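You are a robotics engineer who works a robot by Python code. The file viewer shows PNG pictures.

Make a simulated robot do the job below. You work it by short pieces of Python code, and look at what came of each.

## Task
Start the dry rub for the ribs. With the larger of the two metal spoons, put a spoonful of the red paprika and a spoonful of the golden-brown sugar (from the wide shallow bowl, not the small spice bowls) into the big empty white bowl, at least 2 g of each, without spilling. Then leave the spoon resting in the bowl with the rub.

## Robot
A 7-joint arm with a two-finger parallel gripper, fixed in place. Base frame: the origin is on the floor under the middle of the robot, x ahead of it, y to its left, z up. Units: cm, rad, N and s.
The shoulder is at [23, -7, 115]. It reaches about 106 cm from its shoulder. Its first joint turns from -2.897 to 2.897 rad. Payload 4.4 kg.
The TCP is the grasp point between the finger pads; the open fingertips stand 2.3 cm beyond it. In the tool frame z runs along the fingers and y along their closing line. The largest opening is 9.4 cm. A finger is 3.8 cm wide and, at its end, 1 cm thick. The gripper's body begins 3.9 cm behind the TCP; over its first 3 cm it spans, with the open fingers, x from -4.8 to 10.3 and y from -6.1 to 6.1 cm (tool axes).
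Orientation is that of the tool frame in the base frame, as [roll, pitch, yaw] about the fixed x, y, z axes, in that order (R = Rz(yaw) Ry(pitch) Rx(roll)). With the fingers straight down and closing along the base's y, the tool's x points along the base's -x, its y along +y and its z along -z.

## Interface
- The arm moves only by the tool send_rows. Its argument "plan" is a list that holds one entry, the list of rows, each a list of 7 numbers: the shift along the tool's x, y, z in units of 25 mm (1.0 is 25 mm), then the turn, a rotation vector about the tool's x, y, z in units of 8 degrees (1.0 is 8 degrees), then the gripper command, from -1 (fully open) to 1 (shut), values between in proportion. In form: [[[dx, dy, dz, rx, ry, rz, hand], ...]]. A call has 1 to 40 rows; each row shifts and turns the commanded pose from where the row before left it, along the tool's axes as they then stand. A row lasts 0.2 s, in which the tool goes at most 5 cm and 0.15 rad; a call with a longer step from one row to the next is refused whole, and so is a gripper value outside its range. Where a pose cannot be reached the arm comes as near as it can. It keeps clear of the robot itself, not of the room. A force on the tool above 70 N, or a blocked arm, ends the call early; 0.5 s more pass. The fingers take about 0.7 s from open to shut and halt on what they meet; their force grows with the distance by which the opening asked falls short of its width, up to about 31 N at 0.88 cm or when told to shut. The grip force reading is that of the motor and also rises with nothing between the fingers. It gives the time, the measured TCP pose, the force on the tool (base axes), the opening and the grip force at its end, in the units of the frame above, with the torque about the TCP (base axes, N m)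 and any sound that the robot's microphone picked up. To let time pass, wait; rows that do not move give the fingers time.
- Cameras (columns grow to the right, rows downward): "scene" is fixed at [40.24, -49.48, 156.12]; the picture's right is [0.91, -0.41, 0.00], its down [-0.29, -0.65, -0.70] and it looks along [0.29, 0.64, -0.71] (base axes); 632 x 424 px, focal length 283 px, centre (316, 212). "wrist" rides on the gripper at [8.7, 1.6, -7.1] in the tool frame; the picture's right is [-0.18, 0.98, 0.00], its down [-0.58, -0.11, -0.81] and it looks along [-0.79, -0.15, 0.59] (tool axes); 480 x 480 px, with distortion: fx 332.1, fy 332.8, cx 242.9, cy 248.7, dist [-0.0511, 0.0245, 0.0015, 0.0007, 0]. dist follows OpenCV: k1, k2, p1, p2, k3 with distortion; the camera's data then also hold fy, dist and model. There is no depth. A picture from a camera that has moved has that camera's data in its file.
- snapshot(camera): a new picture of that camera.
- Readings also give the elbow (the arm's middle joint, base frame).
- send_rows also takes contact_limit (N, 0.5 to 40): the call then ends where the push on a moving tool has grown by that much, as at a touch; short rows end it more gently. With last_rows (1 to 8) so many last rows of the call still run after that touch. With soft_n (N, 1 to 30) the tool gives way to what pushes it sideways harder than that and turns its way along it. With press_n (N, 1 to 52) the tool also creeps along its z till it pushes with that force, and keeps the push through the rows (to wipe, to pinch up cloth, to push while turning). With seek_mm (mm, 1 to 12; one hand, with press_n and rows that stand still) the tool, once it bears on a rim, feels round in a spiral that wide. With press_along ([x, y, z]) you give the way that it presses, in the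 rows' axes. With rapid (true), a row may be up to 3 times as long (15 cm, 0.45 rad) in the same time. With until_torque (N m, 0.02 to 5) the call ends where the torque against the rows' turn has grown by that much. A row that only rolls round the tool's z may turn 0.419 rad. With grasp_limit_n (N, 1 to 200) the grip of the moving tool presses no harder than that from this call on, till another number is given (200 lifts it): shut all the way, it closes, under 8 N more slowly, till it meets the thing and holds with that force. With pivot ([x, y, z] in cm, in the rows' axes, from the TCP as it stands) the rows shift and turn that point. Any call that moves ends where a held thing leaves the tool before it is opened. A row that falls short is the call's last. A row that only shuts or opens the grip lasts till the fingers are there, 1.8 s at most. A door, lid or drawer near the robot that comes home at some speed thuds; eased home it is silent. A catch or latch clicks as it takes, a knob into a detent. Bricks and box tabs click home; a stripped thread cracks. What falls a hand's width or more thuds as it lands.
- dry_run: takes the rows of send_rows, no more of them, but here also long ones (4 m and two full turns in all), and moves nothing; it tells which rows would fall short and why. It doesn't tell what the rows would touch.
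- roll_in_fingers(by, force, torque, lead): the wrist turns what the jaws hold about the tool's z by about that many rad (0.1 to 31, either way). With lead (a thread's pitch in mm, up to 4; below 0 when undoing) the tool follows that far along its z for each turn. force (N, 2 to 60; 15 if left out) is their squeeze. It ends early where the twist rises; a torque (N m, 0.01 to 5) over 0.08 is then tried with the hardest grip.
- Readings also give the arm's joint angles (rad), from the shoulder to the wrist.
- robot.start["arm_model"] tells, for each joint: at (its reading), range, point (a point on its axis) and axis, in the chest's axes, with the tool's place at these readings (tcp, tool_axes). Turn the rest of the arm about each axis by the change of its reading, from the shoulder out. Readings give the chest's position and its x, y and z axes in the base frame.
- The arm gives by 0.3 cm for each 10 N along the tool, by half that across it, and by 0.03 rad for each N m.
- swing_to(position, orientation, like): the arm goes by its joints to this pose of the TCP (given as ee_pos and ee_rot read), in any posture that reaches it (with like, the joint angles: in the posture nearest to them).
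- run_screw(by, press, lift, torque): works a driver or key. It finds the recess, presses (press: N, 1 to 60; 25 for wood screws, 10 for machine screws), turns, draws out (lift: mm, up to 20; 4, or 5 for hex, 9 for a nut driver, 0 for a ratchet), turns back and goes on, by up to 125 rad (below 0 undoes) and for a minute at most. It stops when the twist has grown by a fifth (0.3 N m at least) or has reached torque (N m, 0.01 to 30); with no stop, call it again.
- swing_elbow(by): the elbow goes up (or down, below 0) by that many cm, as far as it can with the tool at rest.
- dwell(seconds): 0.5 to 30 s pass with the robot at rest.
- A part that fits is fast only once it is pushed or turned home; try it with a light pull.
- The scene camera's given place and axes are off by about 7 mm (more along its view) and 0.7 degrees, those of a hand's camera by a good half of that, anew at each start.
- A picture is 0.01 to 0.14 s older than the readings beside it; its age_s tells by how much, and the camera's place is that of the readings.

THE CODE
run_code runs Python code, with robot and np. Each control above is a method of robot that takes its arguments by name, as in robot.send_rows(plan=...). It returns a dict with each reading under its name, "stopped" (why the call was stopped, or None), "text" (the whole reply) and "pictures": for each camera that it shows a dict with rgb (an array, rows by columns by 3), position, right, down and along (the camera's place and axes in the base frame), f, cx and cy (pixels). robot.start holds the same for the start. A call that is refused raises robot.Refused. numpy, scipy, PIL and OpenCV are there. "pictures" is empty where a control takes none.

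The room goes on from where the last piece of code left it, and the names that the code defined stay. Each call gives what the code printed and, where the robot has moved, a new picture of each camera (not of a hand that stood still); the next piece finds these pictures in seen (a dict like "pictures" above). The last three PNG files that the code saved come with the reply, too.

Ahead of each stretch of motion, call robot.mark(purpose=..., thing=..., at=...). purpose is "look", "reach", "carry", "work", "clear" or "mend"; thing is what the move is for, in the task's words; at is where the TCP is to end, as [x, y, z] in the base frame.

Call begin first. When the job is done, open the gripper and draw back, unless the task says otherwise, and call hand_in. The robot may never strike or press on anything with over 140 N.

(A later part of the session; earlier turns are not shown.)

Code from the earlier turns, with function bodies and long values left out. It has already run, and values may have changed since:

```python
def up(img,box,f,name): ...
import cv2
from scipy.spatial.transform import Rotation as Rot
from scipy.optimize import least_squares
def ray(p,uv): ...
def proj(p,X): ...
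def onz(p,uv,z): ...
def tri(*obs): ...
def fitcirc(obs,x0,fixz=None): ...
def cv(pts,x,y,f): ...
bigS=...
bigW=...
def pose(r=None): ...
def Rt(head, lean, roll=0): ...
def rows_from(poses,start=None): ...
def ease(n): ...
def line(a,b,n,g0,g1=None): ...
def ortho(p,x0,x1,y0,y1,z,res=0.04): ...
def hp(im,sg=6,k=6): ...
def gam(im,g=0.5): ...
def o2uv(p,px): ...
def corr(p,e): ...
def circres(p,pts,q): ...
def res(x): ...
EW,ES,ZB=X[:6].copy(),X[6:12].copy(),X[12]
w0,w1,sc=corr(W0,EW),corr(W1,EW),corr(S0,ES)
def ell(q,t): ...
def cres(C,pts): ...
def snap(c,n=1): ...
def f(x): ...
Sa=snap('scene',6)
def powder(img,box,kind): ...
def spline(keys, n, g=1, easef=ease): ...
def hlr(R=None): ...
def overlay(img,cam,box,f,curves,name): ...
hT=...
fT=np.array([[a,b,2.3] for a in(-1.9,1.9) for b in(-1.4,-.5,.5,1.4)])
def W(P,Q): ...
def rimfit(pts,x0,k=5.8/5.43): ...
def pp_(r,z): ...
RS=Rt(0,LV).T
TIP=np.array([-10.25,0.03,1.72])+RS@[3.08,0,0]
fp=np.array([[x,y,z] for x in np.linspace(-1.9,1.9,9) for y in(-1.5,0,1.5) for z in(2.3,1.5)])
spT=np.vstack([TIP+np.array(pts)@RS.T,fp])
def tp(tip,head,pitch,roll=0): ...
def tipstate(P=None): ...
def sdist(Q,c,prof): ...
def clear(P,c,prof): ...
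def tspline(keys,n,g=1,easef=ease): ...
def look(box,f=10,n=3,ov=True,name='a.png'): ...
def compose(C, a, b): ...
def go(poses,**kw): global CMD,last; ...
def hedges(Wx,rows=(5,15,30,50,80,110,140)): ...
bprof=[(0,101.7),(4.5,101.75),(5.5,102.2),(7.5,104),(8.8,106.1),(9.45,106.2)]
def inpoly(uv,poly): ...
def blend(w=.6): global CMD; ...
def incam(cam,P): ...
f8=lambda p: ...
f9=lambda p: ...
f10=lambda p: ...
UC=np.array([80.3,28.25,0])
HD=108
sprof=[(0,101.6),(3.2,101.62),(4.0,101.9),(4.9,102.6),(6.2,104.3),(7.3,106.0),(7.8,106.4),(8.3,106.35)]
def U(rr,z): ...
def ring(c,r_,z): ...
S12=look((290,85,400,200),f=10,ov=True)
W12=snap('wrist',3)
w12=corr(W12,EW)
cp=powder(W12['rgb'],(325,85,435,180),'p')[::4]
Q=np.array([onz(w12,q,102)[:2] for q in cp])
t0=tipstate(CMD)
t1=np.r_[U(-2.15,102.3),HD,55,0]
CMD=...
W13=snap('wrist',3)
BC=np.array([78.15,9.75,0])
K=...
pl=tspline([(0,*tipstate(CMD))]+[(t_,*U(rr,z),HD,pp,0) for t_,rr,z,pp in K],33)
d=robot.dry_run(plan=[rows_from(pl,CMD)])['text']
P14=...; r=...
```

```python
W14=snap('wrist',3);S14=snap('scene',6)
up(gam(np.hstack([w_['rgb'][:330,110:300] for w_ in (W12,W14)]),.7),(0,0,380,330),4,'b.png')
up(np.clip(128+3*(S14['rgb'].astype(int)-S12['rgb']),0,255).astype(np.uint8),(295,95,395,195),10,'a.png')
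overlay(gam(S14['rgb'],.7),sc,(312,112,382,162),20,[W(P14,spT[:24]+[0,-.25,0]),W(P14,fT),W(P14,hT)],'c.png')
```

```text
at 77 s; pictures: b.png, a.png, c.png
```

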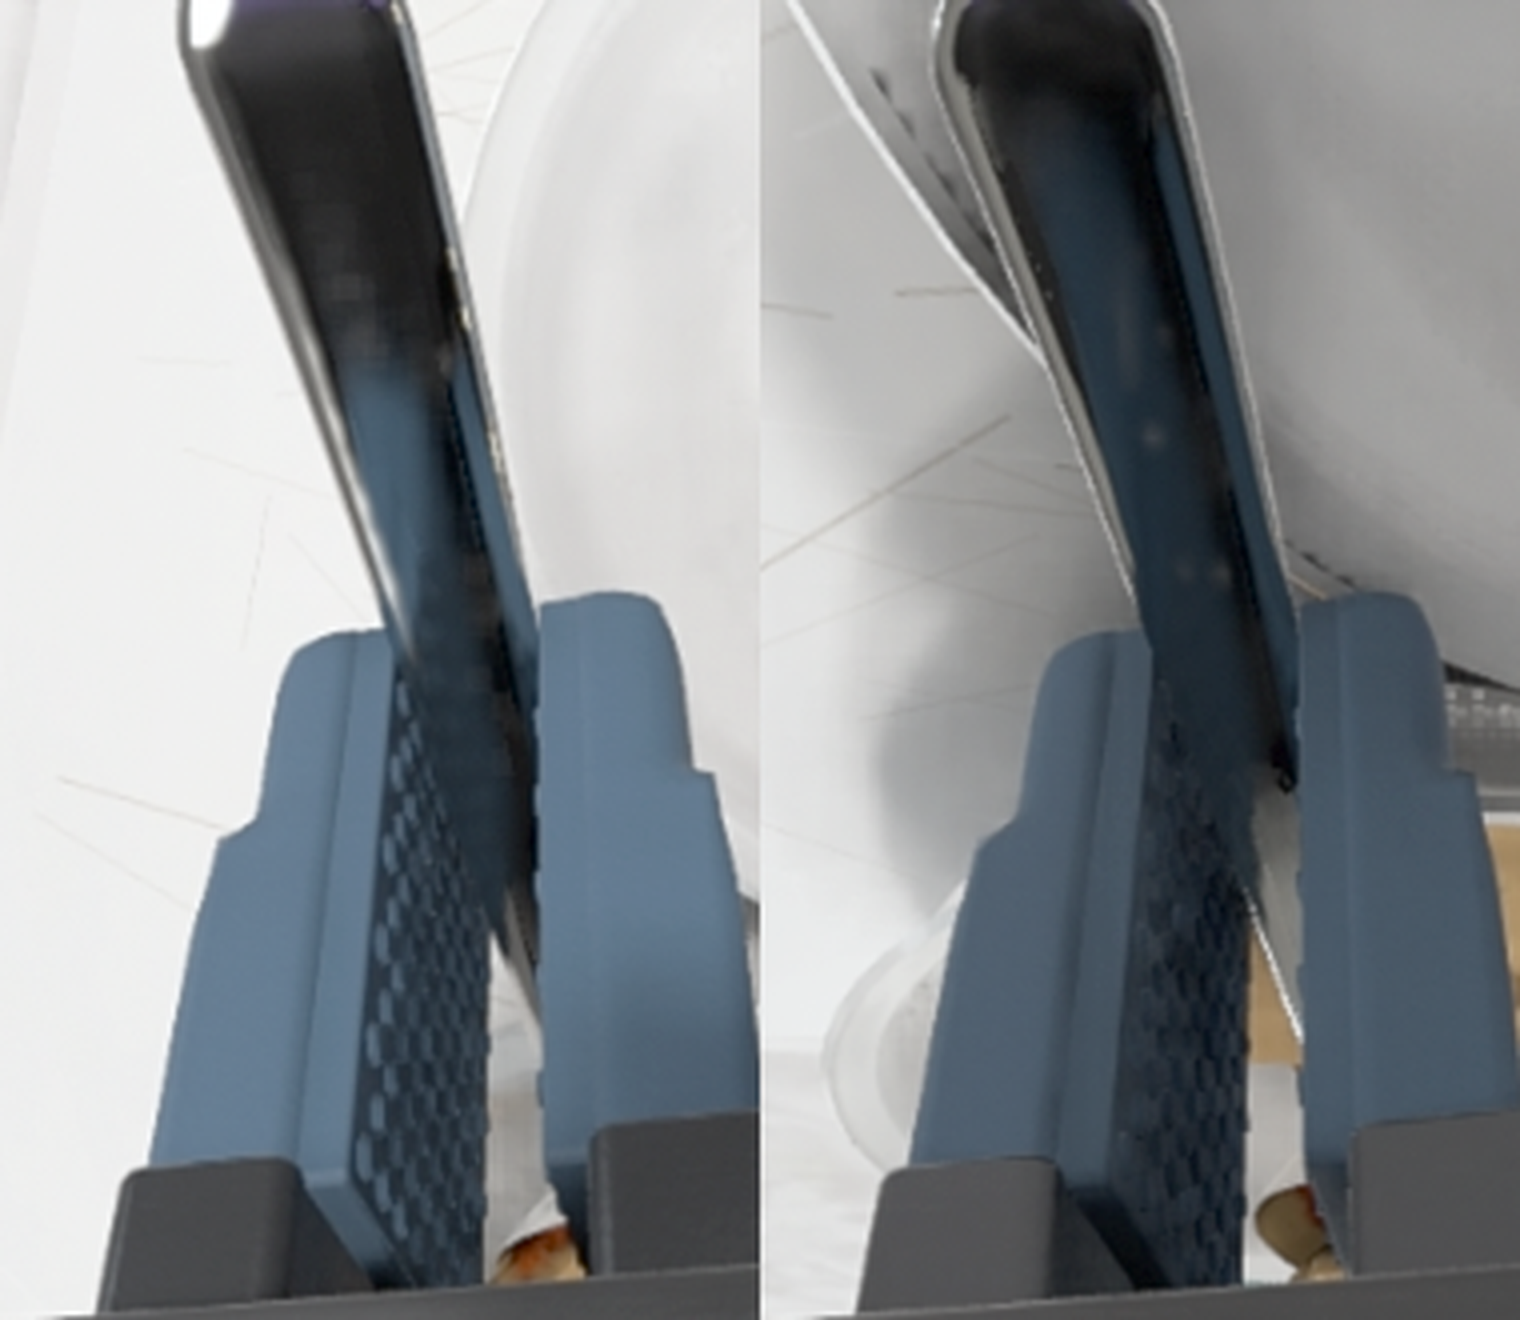

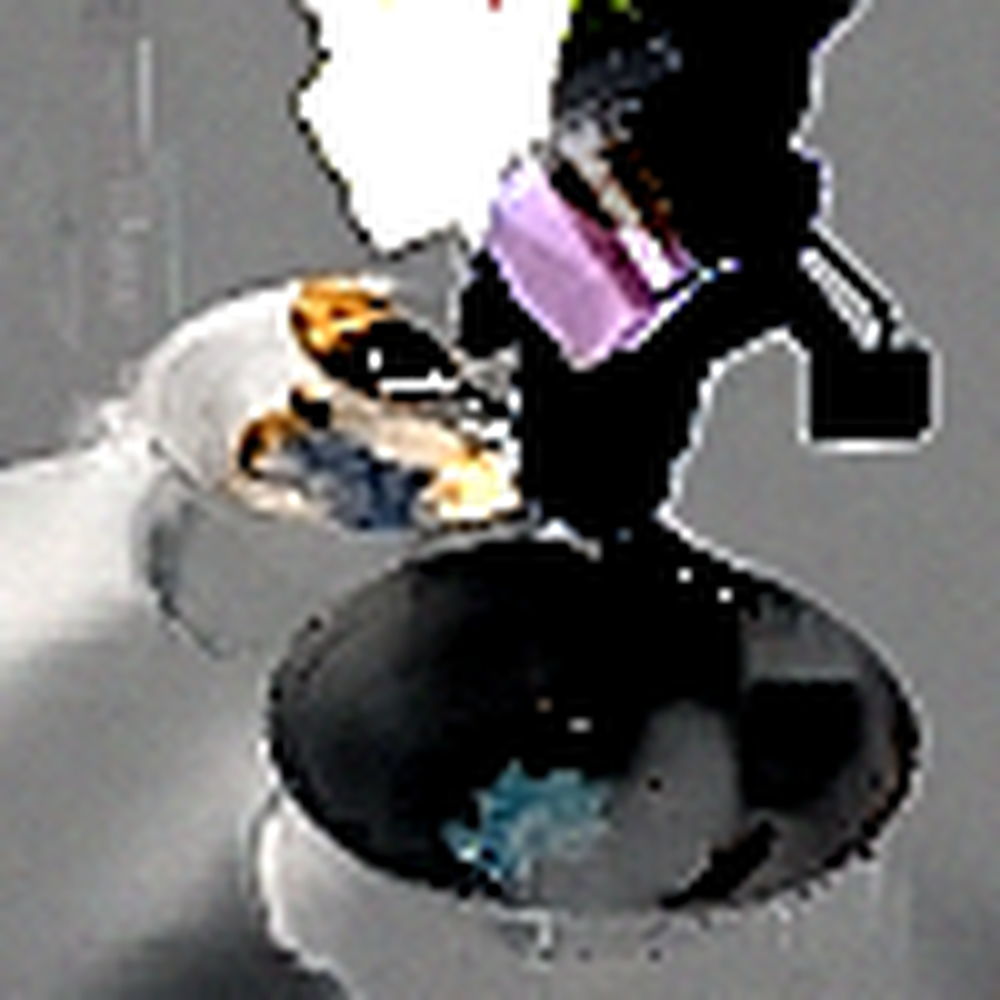

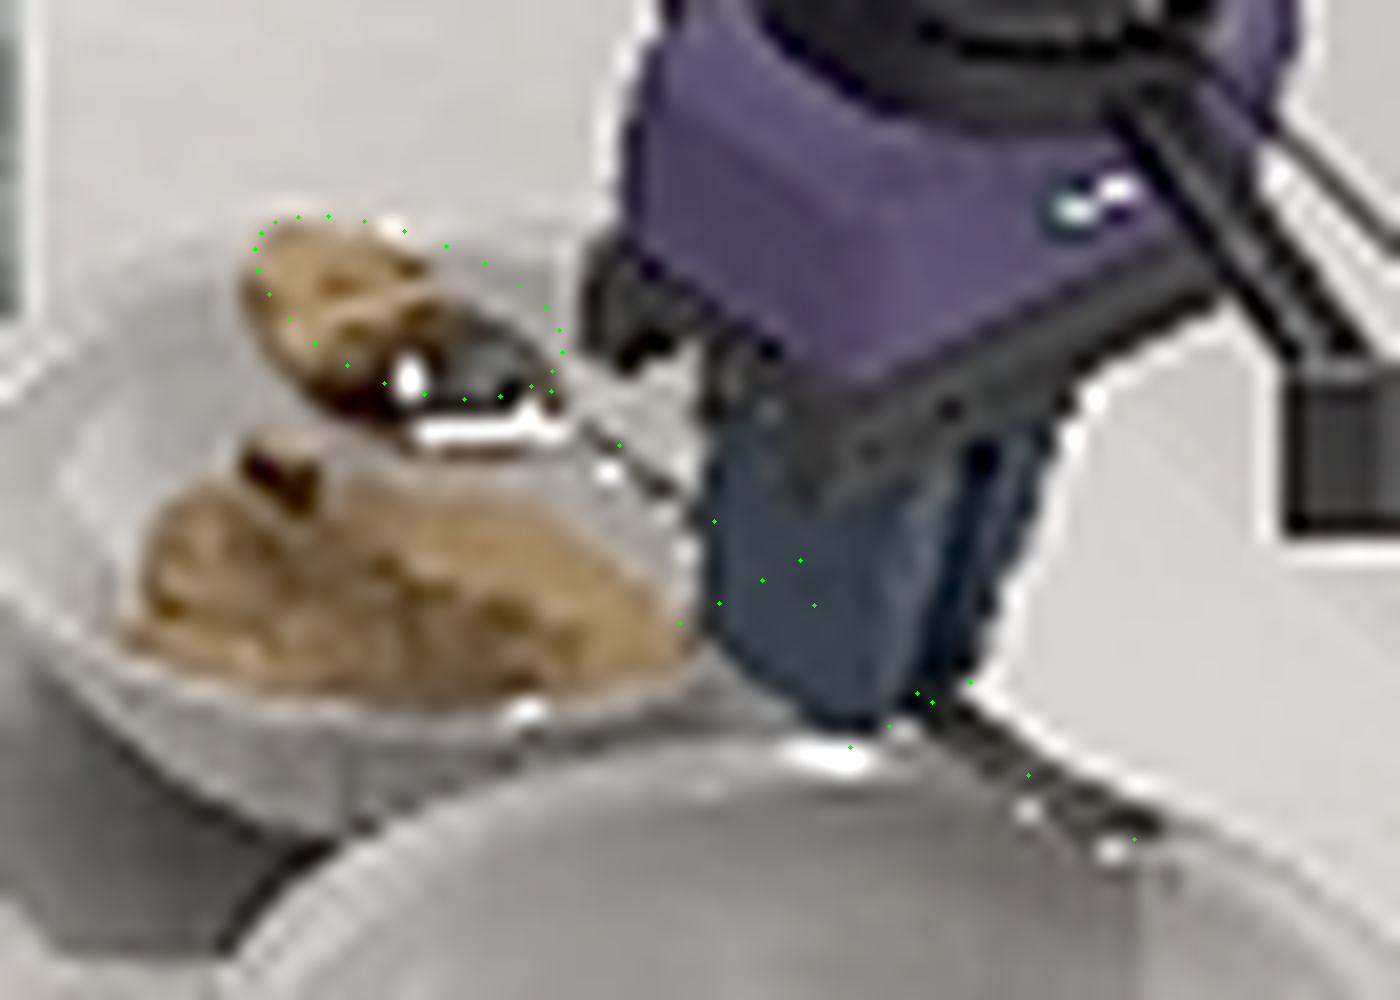

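```python
spT[:-len(fp),1]+=-0.25*np.clip(-spT[:-len(fp),0]+1.3,-5,20)/14.6
def slip(deg):
    global TIP,RS,spT
    Ry=Rot.from_euler('y',deg,degrees=True).as_matrix();pv=np.array([1.3,0,1.9])
    TIP=pv+Ry@(TIP-pv);RS=Ry@RS;spT[:-len(fp)]=pv+(spT[:-len(fp)]-pv)@Ry.T
slip(2.3);print(TIP)
blend(.7);t0=tipstate(CMD);print(t0)
pl=tspline([(0,*t0),(.1,79.2,30.6,111.2,108,-6,0),(.33,79.3,19,112,108,-6,0),(.53,79,10.4,109.3,108,6,0),(.7,78.9,9.2,105.2,108,30,0),(.84,78.9,8.9,104.3,108,52,0),(1,79.1,8.3,104.5,108,77,0)],40)
cl=np.array([np.r_[clear(P,UC,sprof),clear(P,BC,bprof)] for P in pl]);print(cl.T.round(1),np.abs(np.array(rows_from(pl,CMD))).max(0))
d=robot.dry_run(plan=[rows_from(pl,CMD)])['text'];print(d)
if 'every row' in d and cl[8:].min()>1.2:
    robot.mark(purpose='carry',thing='spoonful of golden-brown sugar, into the big white bowl',at=pl[-1][0].tolist())
    r=go(pl)
    S15=look((300,115,400,205),f=12,ov=False);P15=pose()
```

```text
[-13.315  -0.22    2.468]
[ 79.038  32.026 108.724 107.899  -2.635  -0.063]
[[ 4.3  4.4  4.6  4.9  5.3  5.8  6.   5.9  5.6  5.1  4.5  3.9  3.7  3.8  4.4  5.2  6.3  7.4  8.6  9.6 10.  10.2 10.4 10.6 10.7 10.9 11.  11.1 11.1
  11.2 11.3 11.3 11.4 11.4 11.4 11.5 11.5 11.5 11.5 11.5]
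 [ 0.9  1.   1.1  1.4  1.7  2.   2.4  2.8  3.   3.6  4.   4.4  4.9  5.9  7.4  8.8 10.5 12.3 13.9 15.2 15.8 16.  16.1 16.1 16.  15.9 15.6 15.4 15.1
  14.9 14.7 14.5 14.4 14.2 14.1 14.  13.9 13.8 13.8 13.8]
 [ 7.3  7.4  7.4  7.4  7.4  7.4  7.3  7.2  6.8  6.2  5.4  4.7  4.1  3.9  4.2  4.6  5.4  6.3  6.2  5.2  4.5  4.   3.5  3.2  3.1  3.   2.8  2.7  2.6
   2.6  2.6  2.6  2.6  2.6  2.7  2.7  2.7  2.8  2.8  2.8]
 [ 0.3  0.4  0.5  0.7  1.   1.3  1.6  1.9  2.2  2.4  2.6  2.5  2.3  2.2  2.3  2.5  2.8  3.3  3.5  3.6  3.6  3.3  3.1  2.8  2.9  3.3  3.7  4.   4.5
   4.9  5.3  5.6  5.9  6.2  6.4  6.6  6.7  6.8  6.9  6.9]] [0.762 0.278 0.403 0.002 0.747 0.002 1.   ]
every row is in reach
time_s: 85.1
ee_pos: [79.31, 6.47, 117.88]
ee_rot: [3.139, -1.253, -1.255]
wrist_force: [-0.3, -0.5, 0.0]
moment: [0.0, 0.01, -0.02]
width: 1.0
gripper_force: 30.9
joint angles: [-0.623, 0.574, -0.129, 1.859, -1.168, 1.405, -0.723]
elbow: [46.74, 9.1, 151.85]
joints allow a turn about the tool's z of: [3.84, -2.269]
chest position: [23.28, 0.0, 114.94]
chest axes: [[1.0, 0.0, -0.0014], [0.0, 1.0, -0.0003], [0.0014, 0.0003, 1.0]]
tip read [ 78.949   8.262 104.461 108.155  77.092   0.208] aim [ 79.1   8.3 104.5 108.   77.    0. ]
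at 85 s; pictures: scene, wrist, a.png
```

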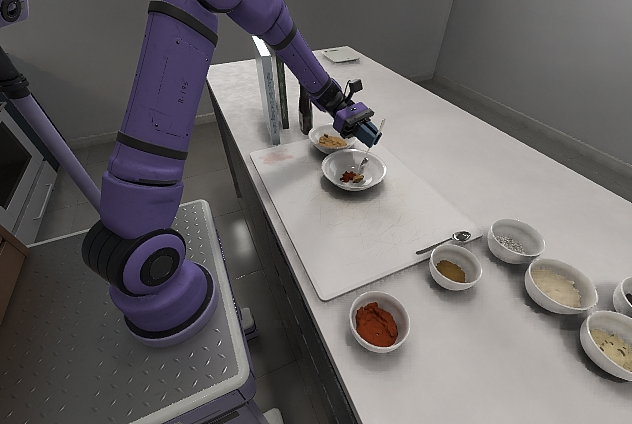

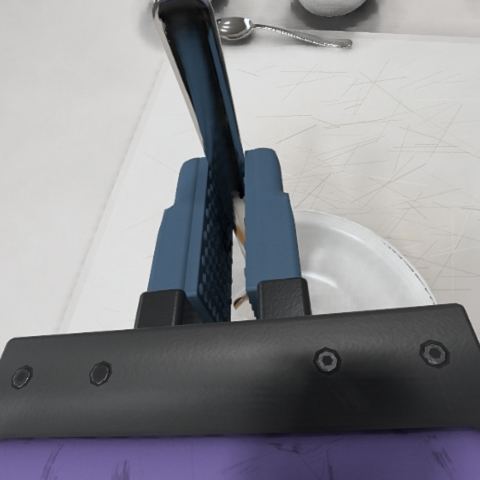

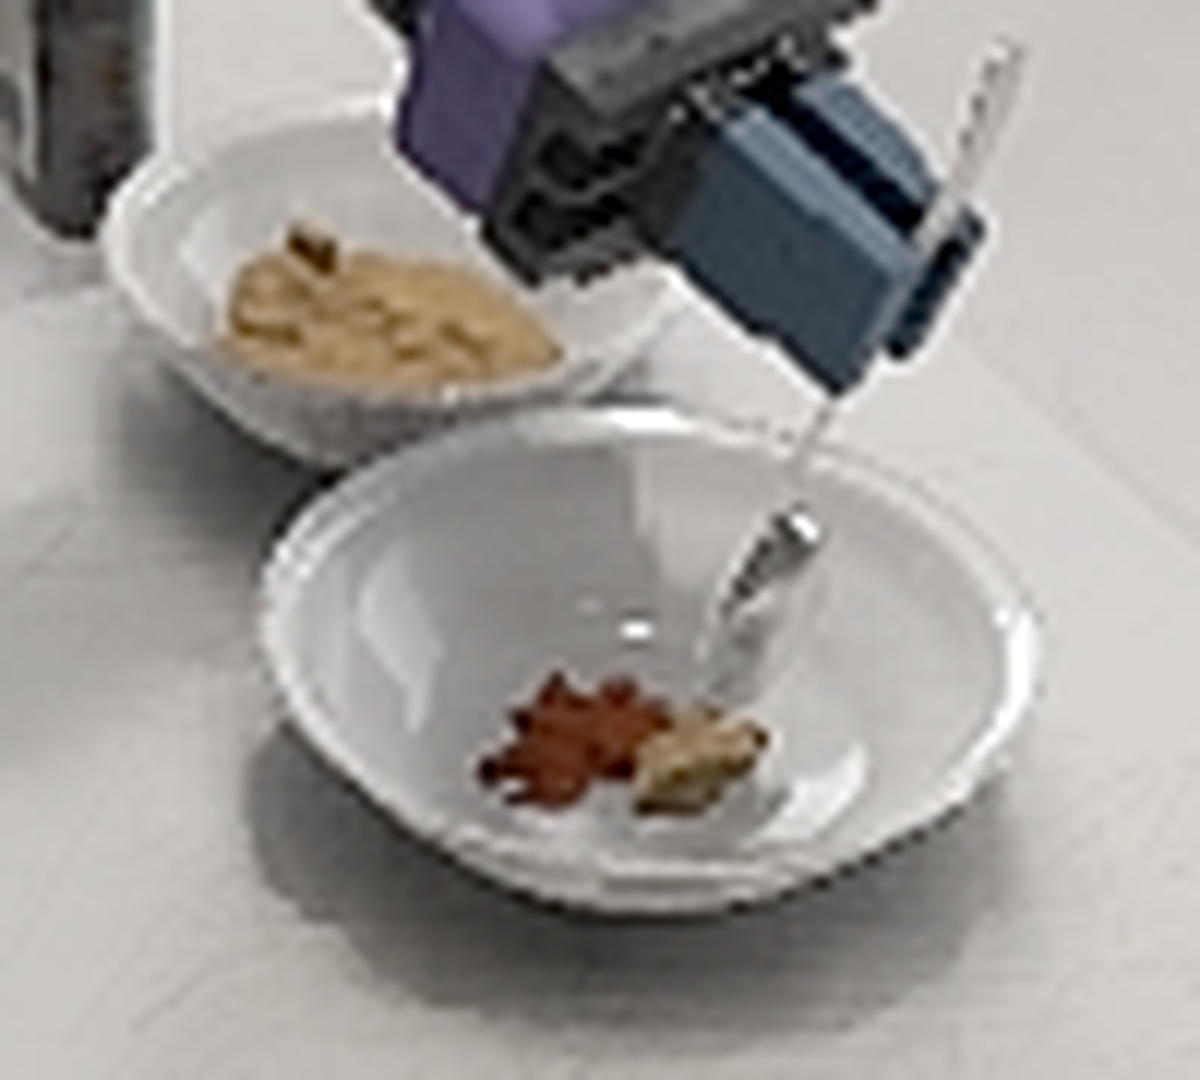

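```python
S15=snap('scene',6)
up(gam(S15['rgb'],.7),(333,162,373,192),30,'b.png')
sp=cv([(632,805),(640,750),(680,718),(720,712),(768,732),(755,772),(715,808),(670,817)],300,115,12)
Q=np.array([onz(sc,q,102.1)[:2] for q in sp]);print('sugar',Q.mean(0),cv2.contourArea(Q.astype(np.float32)),Q.min(0),Q.max(0))
Qp=np.array([onz(w12,q,102)[:2] for q in cp]);print(Qp.min(0),Qp.max(0))
W15=snap('wrist',2);w15=corr(W15,EW)
o=least_squares(lambda q:np.r_[circres(w12,cv([(180,10),(110,200),(400,895),(600,985),(780,1005),(950,985),(1110,930)],200,0,4),q)/3,circres(w15,np.array([(300,208),(350,218),(390,243),(420,275),(436,302)],float),q)/3,circres(w0,bigW,q),circres(sc,bigS,q)],[78,9.7,9.5,106.2]);print('big',o.x)
BC=np.r_[o.x[:2],0]
bprof=[(0,101.62),(4.2,101.65),(4.8,101.95),(5.6,102.65),(7.1,104.3),(8.4,105.9),(8.9,106.25),(9.5,106.2)]
fo=np.array([[x,y,2.3] for x in np.linspace(-1.9,1.9,15) for y in(-2.1,-1.2,1.2,2.1)])
for pp in (16,18,19,20,21,22):
    for z in (102.45,102.6):
        P=tp([80.5,13.9,z],92,pp);print(pp,z,clear(P,BC,bprof),sdist(W(P,fo),BC,bprof).min().round(2))
overlay(gam(S15['rgb'],.7),sc,(335,112,395,185),16,[W(P15,spT[:24]),W(P15,fT)],'a.png')
```

```text
sugar [79.194  8.721] 10.204659723258374 [76.872  7.   ] [81.485 10.551]
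[74.012  8.903] [79.698 13.808]
big [ 77.673   9.607   9.481 106.372]
16 102.45 [ 0.025 -1.204] -1.27
16 102.6 [ 0.159 -1.055] -1.15
18 102.45 [ 0.058 -0.775] -0.89
18 102.6 [ 0.171 -0.637] -0.77
19 102.45 [ 0.059 -0.562] -0.7
19 102.6 [ 0.172 -0.439] -0.57
20 102.45 [ 0.06  -0.363] -0.5
20 102.6 [ 0.173 -0.24 ] -0.37
21 102.45 [ 0.061 -0.163] -0.31
21 102.6 [ 0.173 -0.041] -0.17
22 102.45 [0.062 0.037] -0.11
22 102.6 [0.174 0.16 ] 0.03
at 85 s; pictures: b.png, a.png
```

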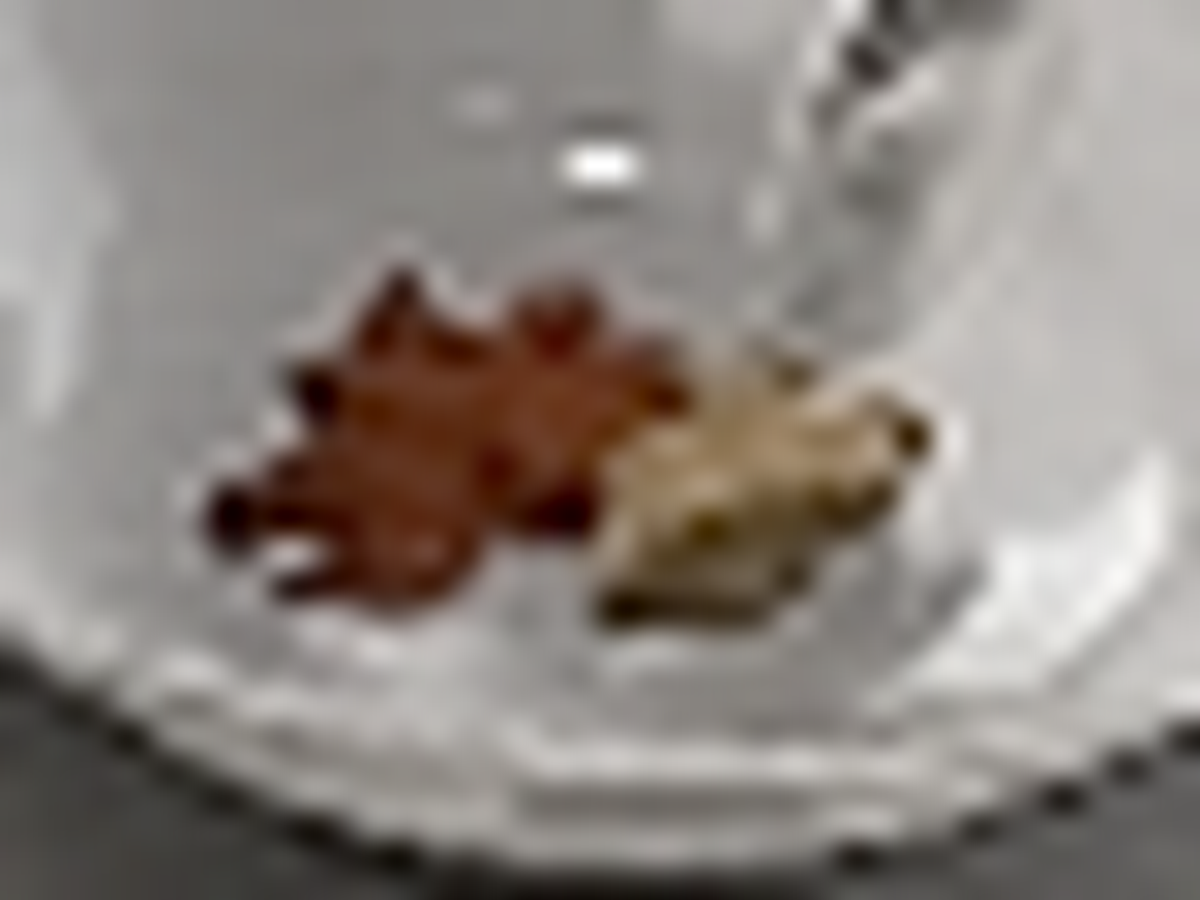

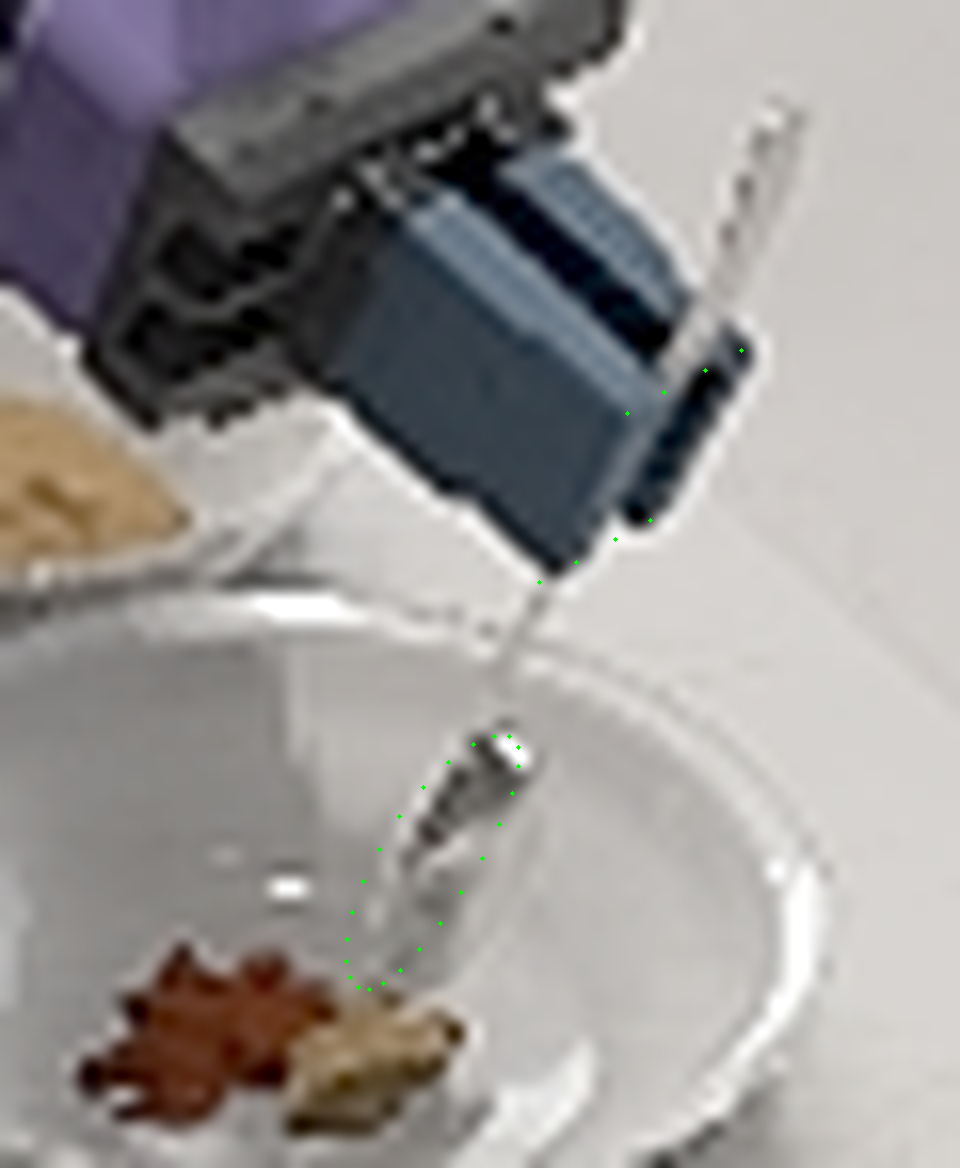

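```python
blend(.3);t0=tipstate(CMD)
pl=tspline([(0,*t0),(.6,79.7,12.8,104.7,96,38,0),(1,79.9,14.3,103.45,90,22.5,0)],17)
pd=[(*tp([79.9,14.3,z],90,22.5),1) for z in np.arange(103.33,102.1,-.09)]
cl=np.array([clear(P,BC,bprof) for P in pl+pd]);print(cl.T.round(2),np.abs(np.array(rows_from(pl,CMD))).max(0))
d=robot.dry_run(plan=[rows_from(pl+pd,CMD)])['text'];print(d)
if 'every row' in d and cl[:17].min()>.6:
    robot.mark(purpose='carry',thing='larger metal spoon, to rest in the big white bowl',at=tp([79.9,14.3,102.5],90,22.5)[0].tolist())
    r=go(pl);blend(.4)
    r=go(pd,contact_limit=1.2)
    if r['stopped']: CMD=(CMD[0],pd[-1][1])
    S16=look((310,120,410,210),f=12,ov=False);P16=pose();W16=snap('wrist',2)
    print(clear(P16,BC,bprof),sdist(W(P16,fo),BC,bprof).min())
    up(gam(np.hstack([w_['rgb'][:330,110:300] for w_ in (W15,W16)]),.7),(0,0,380,330),4,'b.png')
```

```text
[[ 2.86  2.89  2.93  2.97  3.    3.03  3.04  3.01  2.78  2.48  2.13  1.76  1.42  1.14  0.94  0.82  0.78  0.7   0.64  0.58  0.52  0.46  0.4   0.33
   0.26  0.19  0.13  0.06 -0.01 -0.08 -0.15]
 [ 6.63  6.59  6.5   6.38  6.22  6.04  5.84  5.65  5.38  4.67  3.93  3.23  2.59  2.04  1.62  1.38  1.3   1.19  1.1   1.02  0.93  0.84  0.75  0.66
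   0.58  0.49  0.41  0.33  0.26  0.19  0.11]] [0.112 0.069 0.331 0.163 0.692 0.164 1.   ]
every row is in reach
time_s: 88.8
ee_pos: [79.68, 2.28, 109.72]
ee_rot: [-3.141, -0.297, -1.566]
wrist_force: [0.6, 0.2, -0.2]
moment: [-0.06, -0.01, -0.03]
width: 1.0
gripper_force: 31.0
joint angles: [-0.182, 0.513, 0.089, 1.862, -0.431, 0.892, -1.021]
elbow: [49.18, -1.87, 153.69]
joints allow a turn about the tool's z of: [5.236, -2.443]
chest position: [23.28, -0.04, 114.94]
chest axes: [[1.0, 0.0, -0.0014], [0.0, 1.0, 0.0001], [0.0014, -0.0001, 1.0]]
tip read [ 79.844  14.29  103.463  90.271  22.317  -0.035] aim [ 79.9   14.3  103.45  90.    22.5    0.  ]
time_s: 91.4
ee_pos: [79.68, 2.3, 109.0]
ee_rot: [3.139, -0.296, -1.564]
wrist_force: [-0.1, -0.2, -0.4]
moment: [-0.01, 0.0, 0.01]
width: 1.0
gripper_force: 30.6
joint angles: [-0.183, 0.525, 0.087, 1.864, -0.435, 0.88, -1.016]
elbow: [49.48, -1.72, 153.2]
joints allow a turn about the tool's z of: [5.236, -2.443]
chest position: [23.28, -0.03, 114.94]
chest axes: [[1.0, 0.0, -0.0014], [0.0, 1.0, 0.0], [0.0014, 0.0, 1.0]]
stopped in row 10: the force on the tool changed by as much as was asked; the commanded pose now lies on the row's line, as far along as the tool got
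tip read [ 79.812  14.317 102.755  90.404  22.26    0.154] aim [ 79.9   14.3  102.16  90.    22.5    0.  ]
[0.318 0.58 ] 0.49570309080734176
at 91 s; pictures: scene, wrist, a.png, b.png
```

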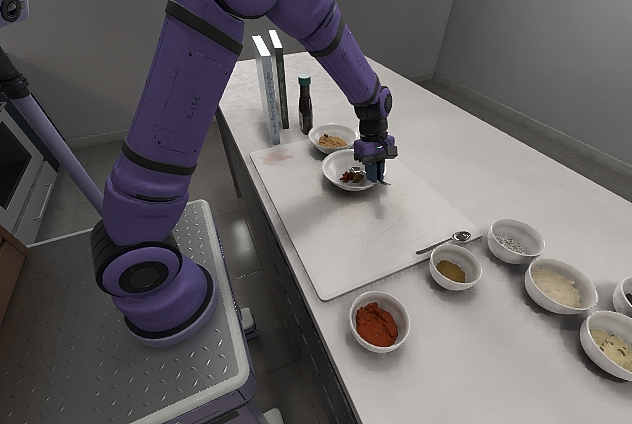

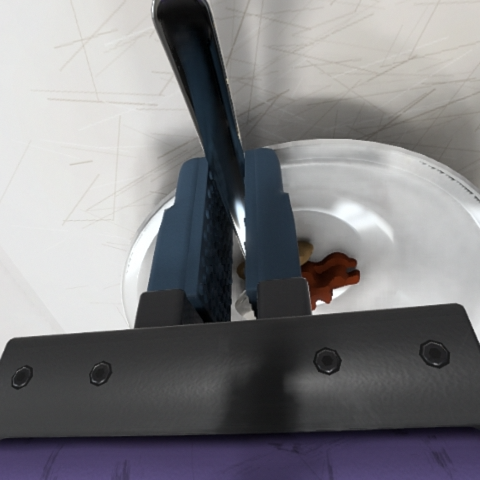

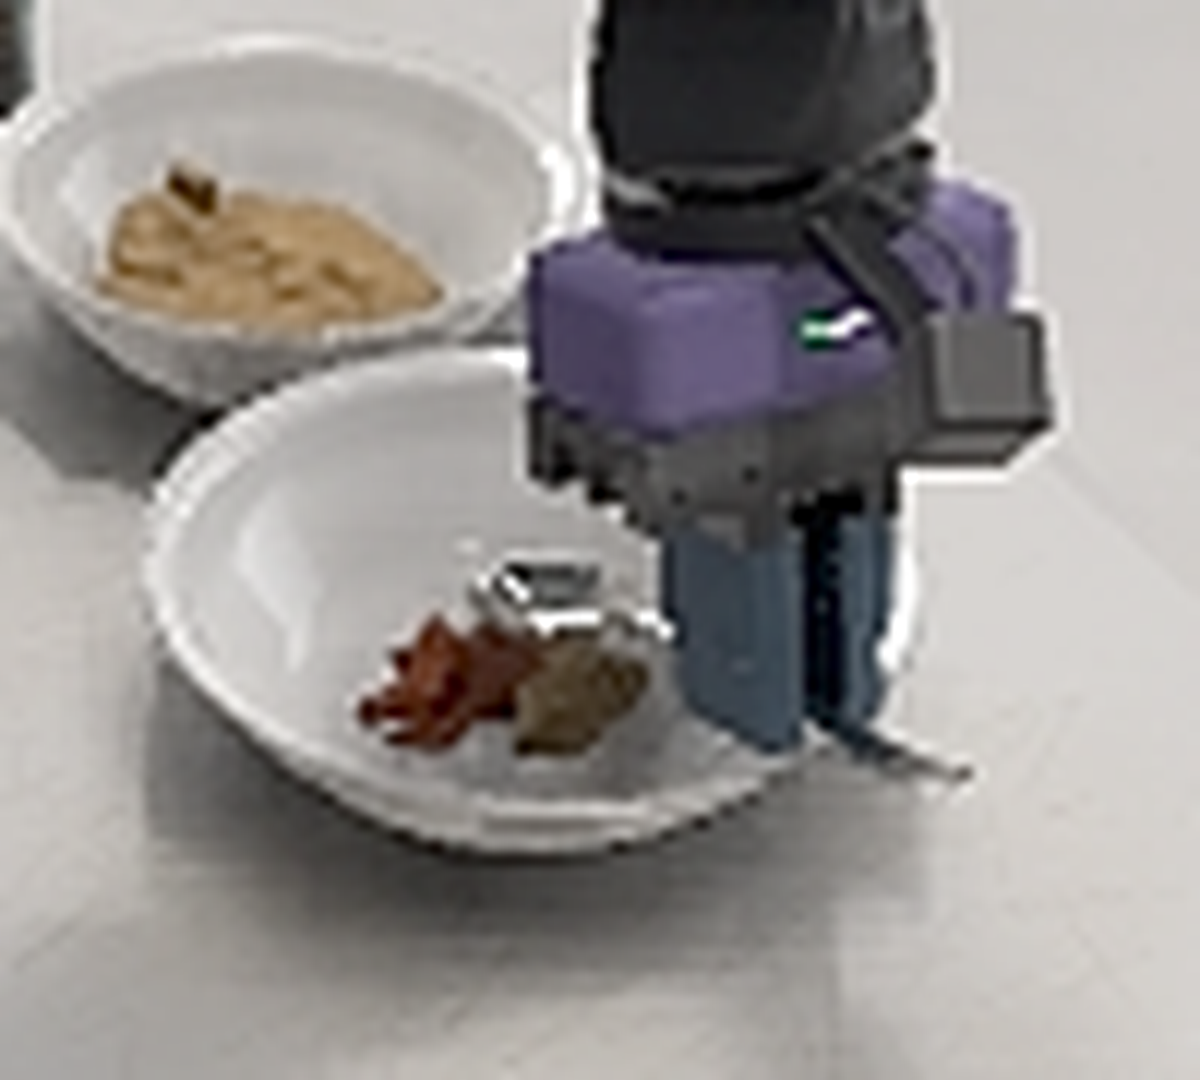

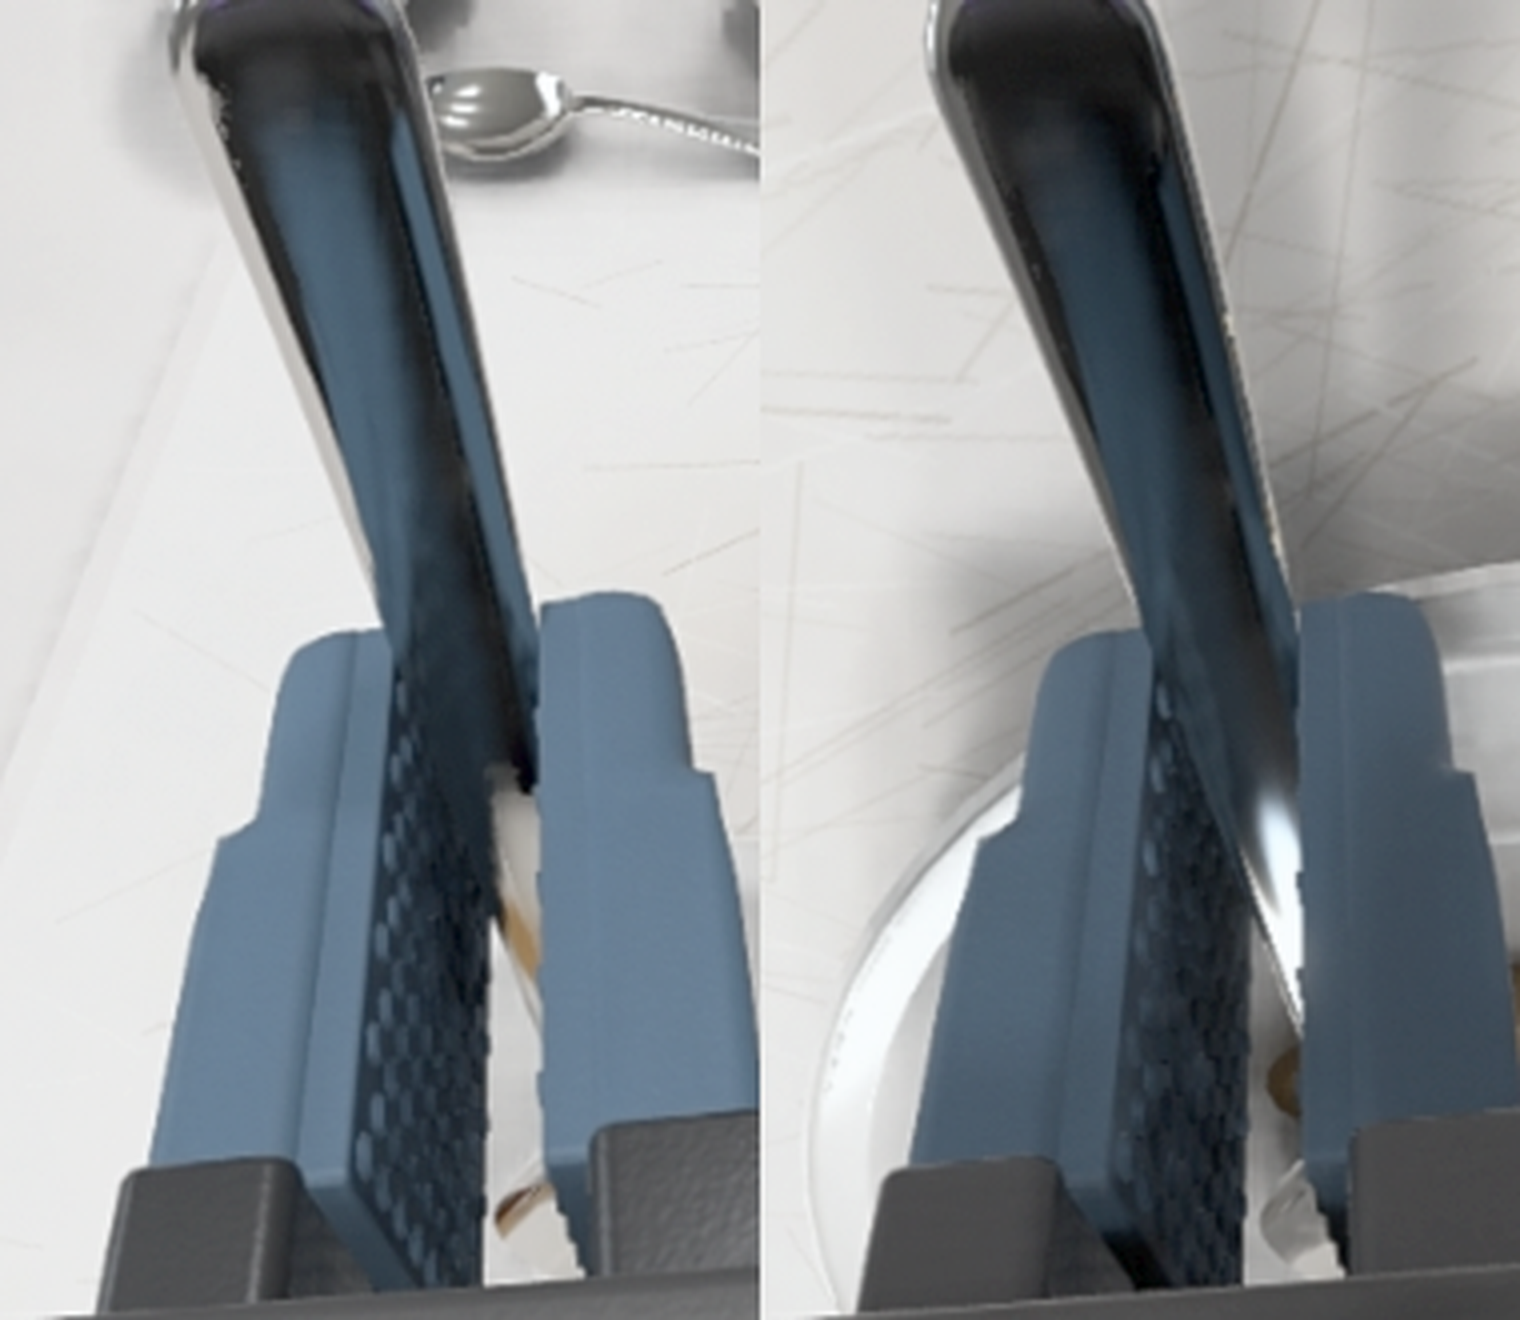

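```python
t0=tipstate(CMD)
pl=[(*tp(t0[:3]+[0,0,.02*k],t0[3],t0[4]-.6*k),1) for k in(1,2,3)]
print(clear(pl[-1],BC,bprof),sdist(W(pl[-1],fo),BC,bprof).min())
pl+=[(*pl[-1][:2],g_) for g_ in(.8,.68,.55,.45)]
robot.mark(purpose='clear',thing='larger metal spoon',at=pl[-1][0].tolist())
r=go(pl)
S17=look((310,120,410,210),f=12,ov=False)
```

```text
[0.314 0.223] 0.14711341259915048
time_s: 93.3
ee_pos: [79.78, 2.08, 108.68]
ee_rot: [3.14, -0.268, -1.57]
wrist_force: [-0.4, 1.5, 2.1]
mean force: [-0.15, 0.47, 2.09]
moment: [-0.01, -0.02, 0.04]
width: 2.54
gripper_force: 0.0
joint angles: [-0.162, 0.525, 0.098, 1.869, -0.412, 0.859, -1.033]
elbow: [49.59, -2.31, 153.12]
joints allow a turn about the tool's z of: [5.236, -2.443]
chest position: [23.27, -0.03, 114.94]
chest axes: [[1.0, 0.0, -0.0013], [0.0, 1.0, 0.0], [0.0013, 0.0, 1.0]]
tip read [ 79.986  14.266 102.774  90.055  20.655   0.094] aim [ 79.9    14.289 102.765  90.     20.7    -0.   ]
at 94 s; pictures: scene, wrist, a.png
```

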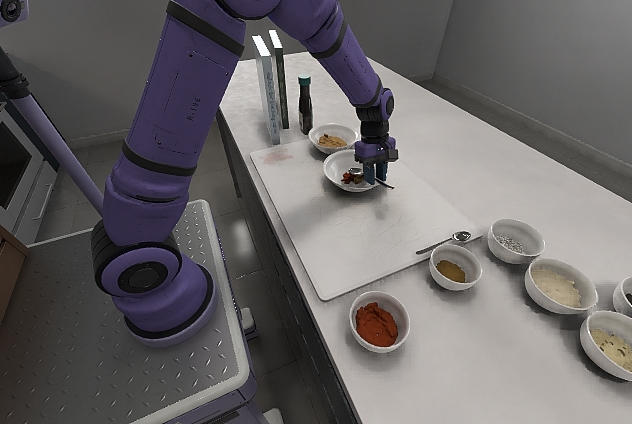

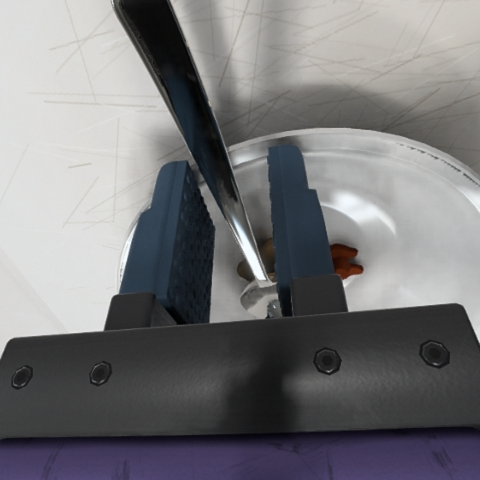

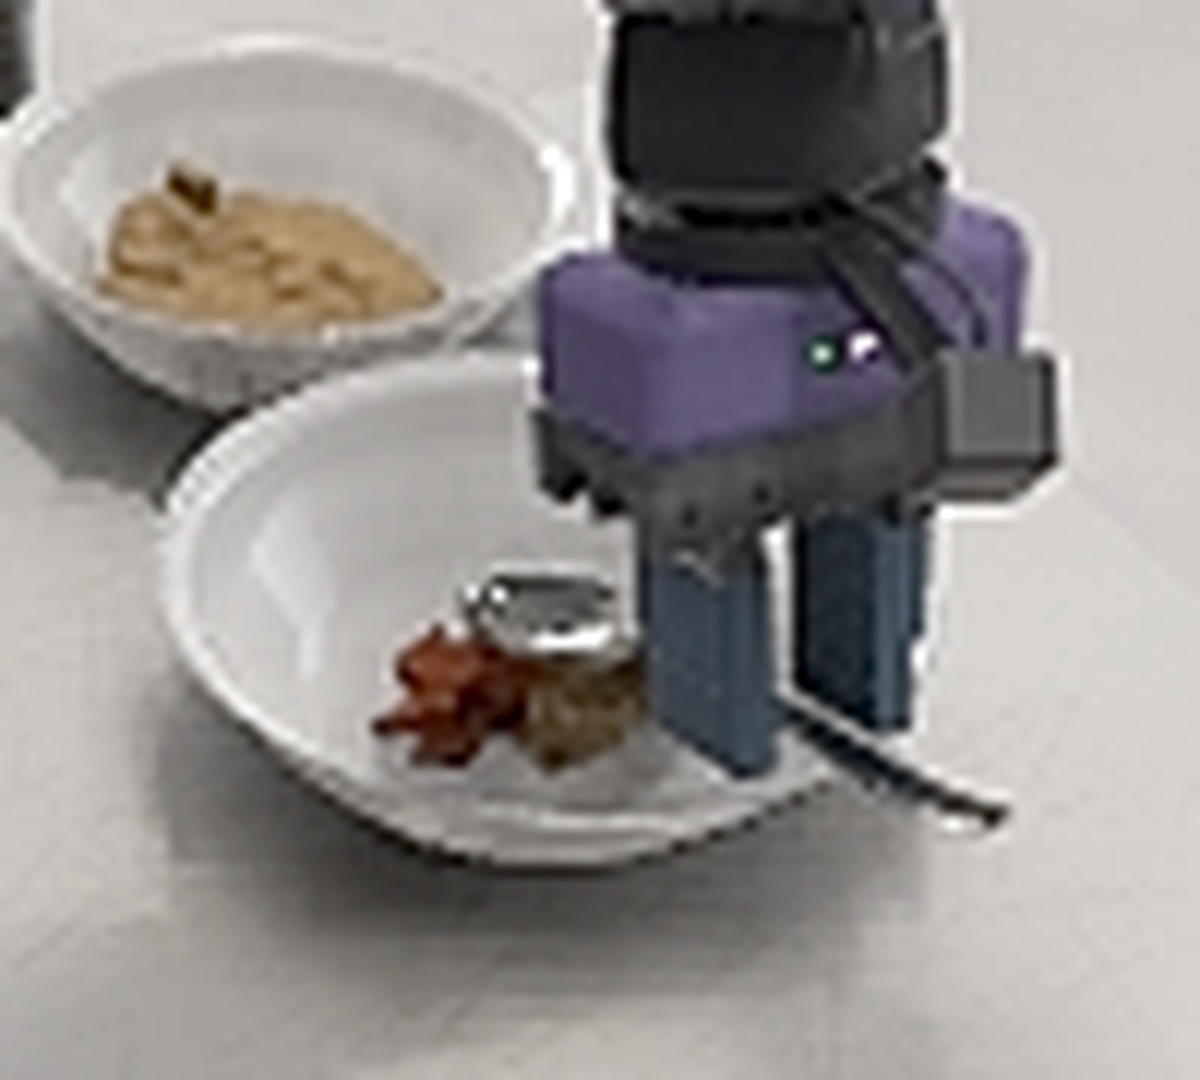

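```python
p=CMD[0];h=hlr(CMD[1])
pl=spline([(0,*p,*h),(.2,p[0],p[1],p[2]+2.2,*h),(1,79,2,123,*h)],16)
pl=[(q,Q_,float(np.interp(q[2]-p[2],[1.2,10],[.45,-1]))) for q,Q_,_ in pl]
robot.mark(purpose='clear',thing='larger metal spoon',at=pl[-1][0].tolist())
r=go(pl)
S18=look((300,115,410,210),f=11,n=5,ov=False);W18=snap('wrist',3)
up(W18['rgb'],(110,40,390,330),4.5,'b.png')
up(np.clip(128+3*(S18['rgb'].astype(int)-Sa['rgb']),0,255).astype(np.uint8),(200,0,632,424),3,'c.png')
```

```text
time_s: 98.3
ee_pos: [78.98, 2.01, 122.89]
ee_rot: [3.138, -0.264, -1.569]
wrist_force: [0.3, 0.2, -0.4]
moment: [-0.01, -0.01, 0.0]
width: 9.38
gripper_force: 0.0
joint angles: [-0.127, 0.347, 0.14, 1.758, -0.335, 1.134, -1.154]
elbow: [42.68, -4.15, 157.51]
joints allow a turn about the tool's z of: [5.411, -2.618]
chest position: [23.27, -0.04, 114.94]
chest axes: [[1.0, 0.0, -0.0013], [0.0, 1.0, 0.0001], [0.0013, -0.0001, 1.0]]
tip read [ 79.169  14.22  117.032  90.123  20.426   0.212] aim [ 79.22   14.181 117.085  90.     20.7    -0.   ]
at 99 s; pictures: scene, wrist, a.png, b.png, c.png
```

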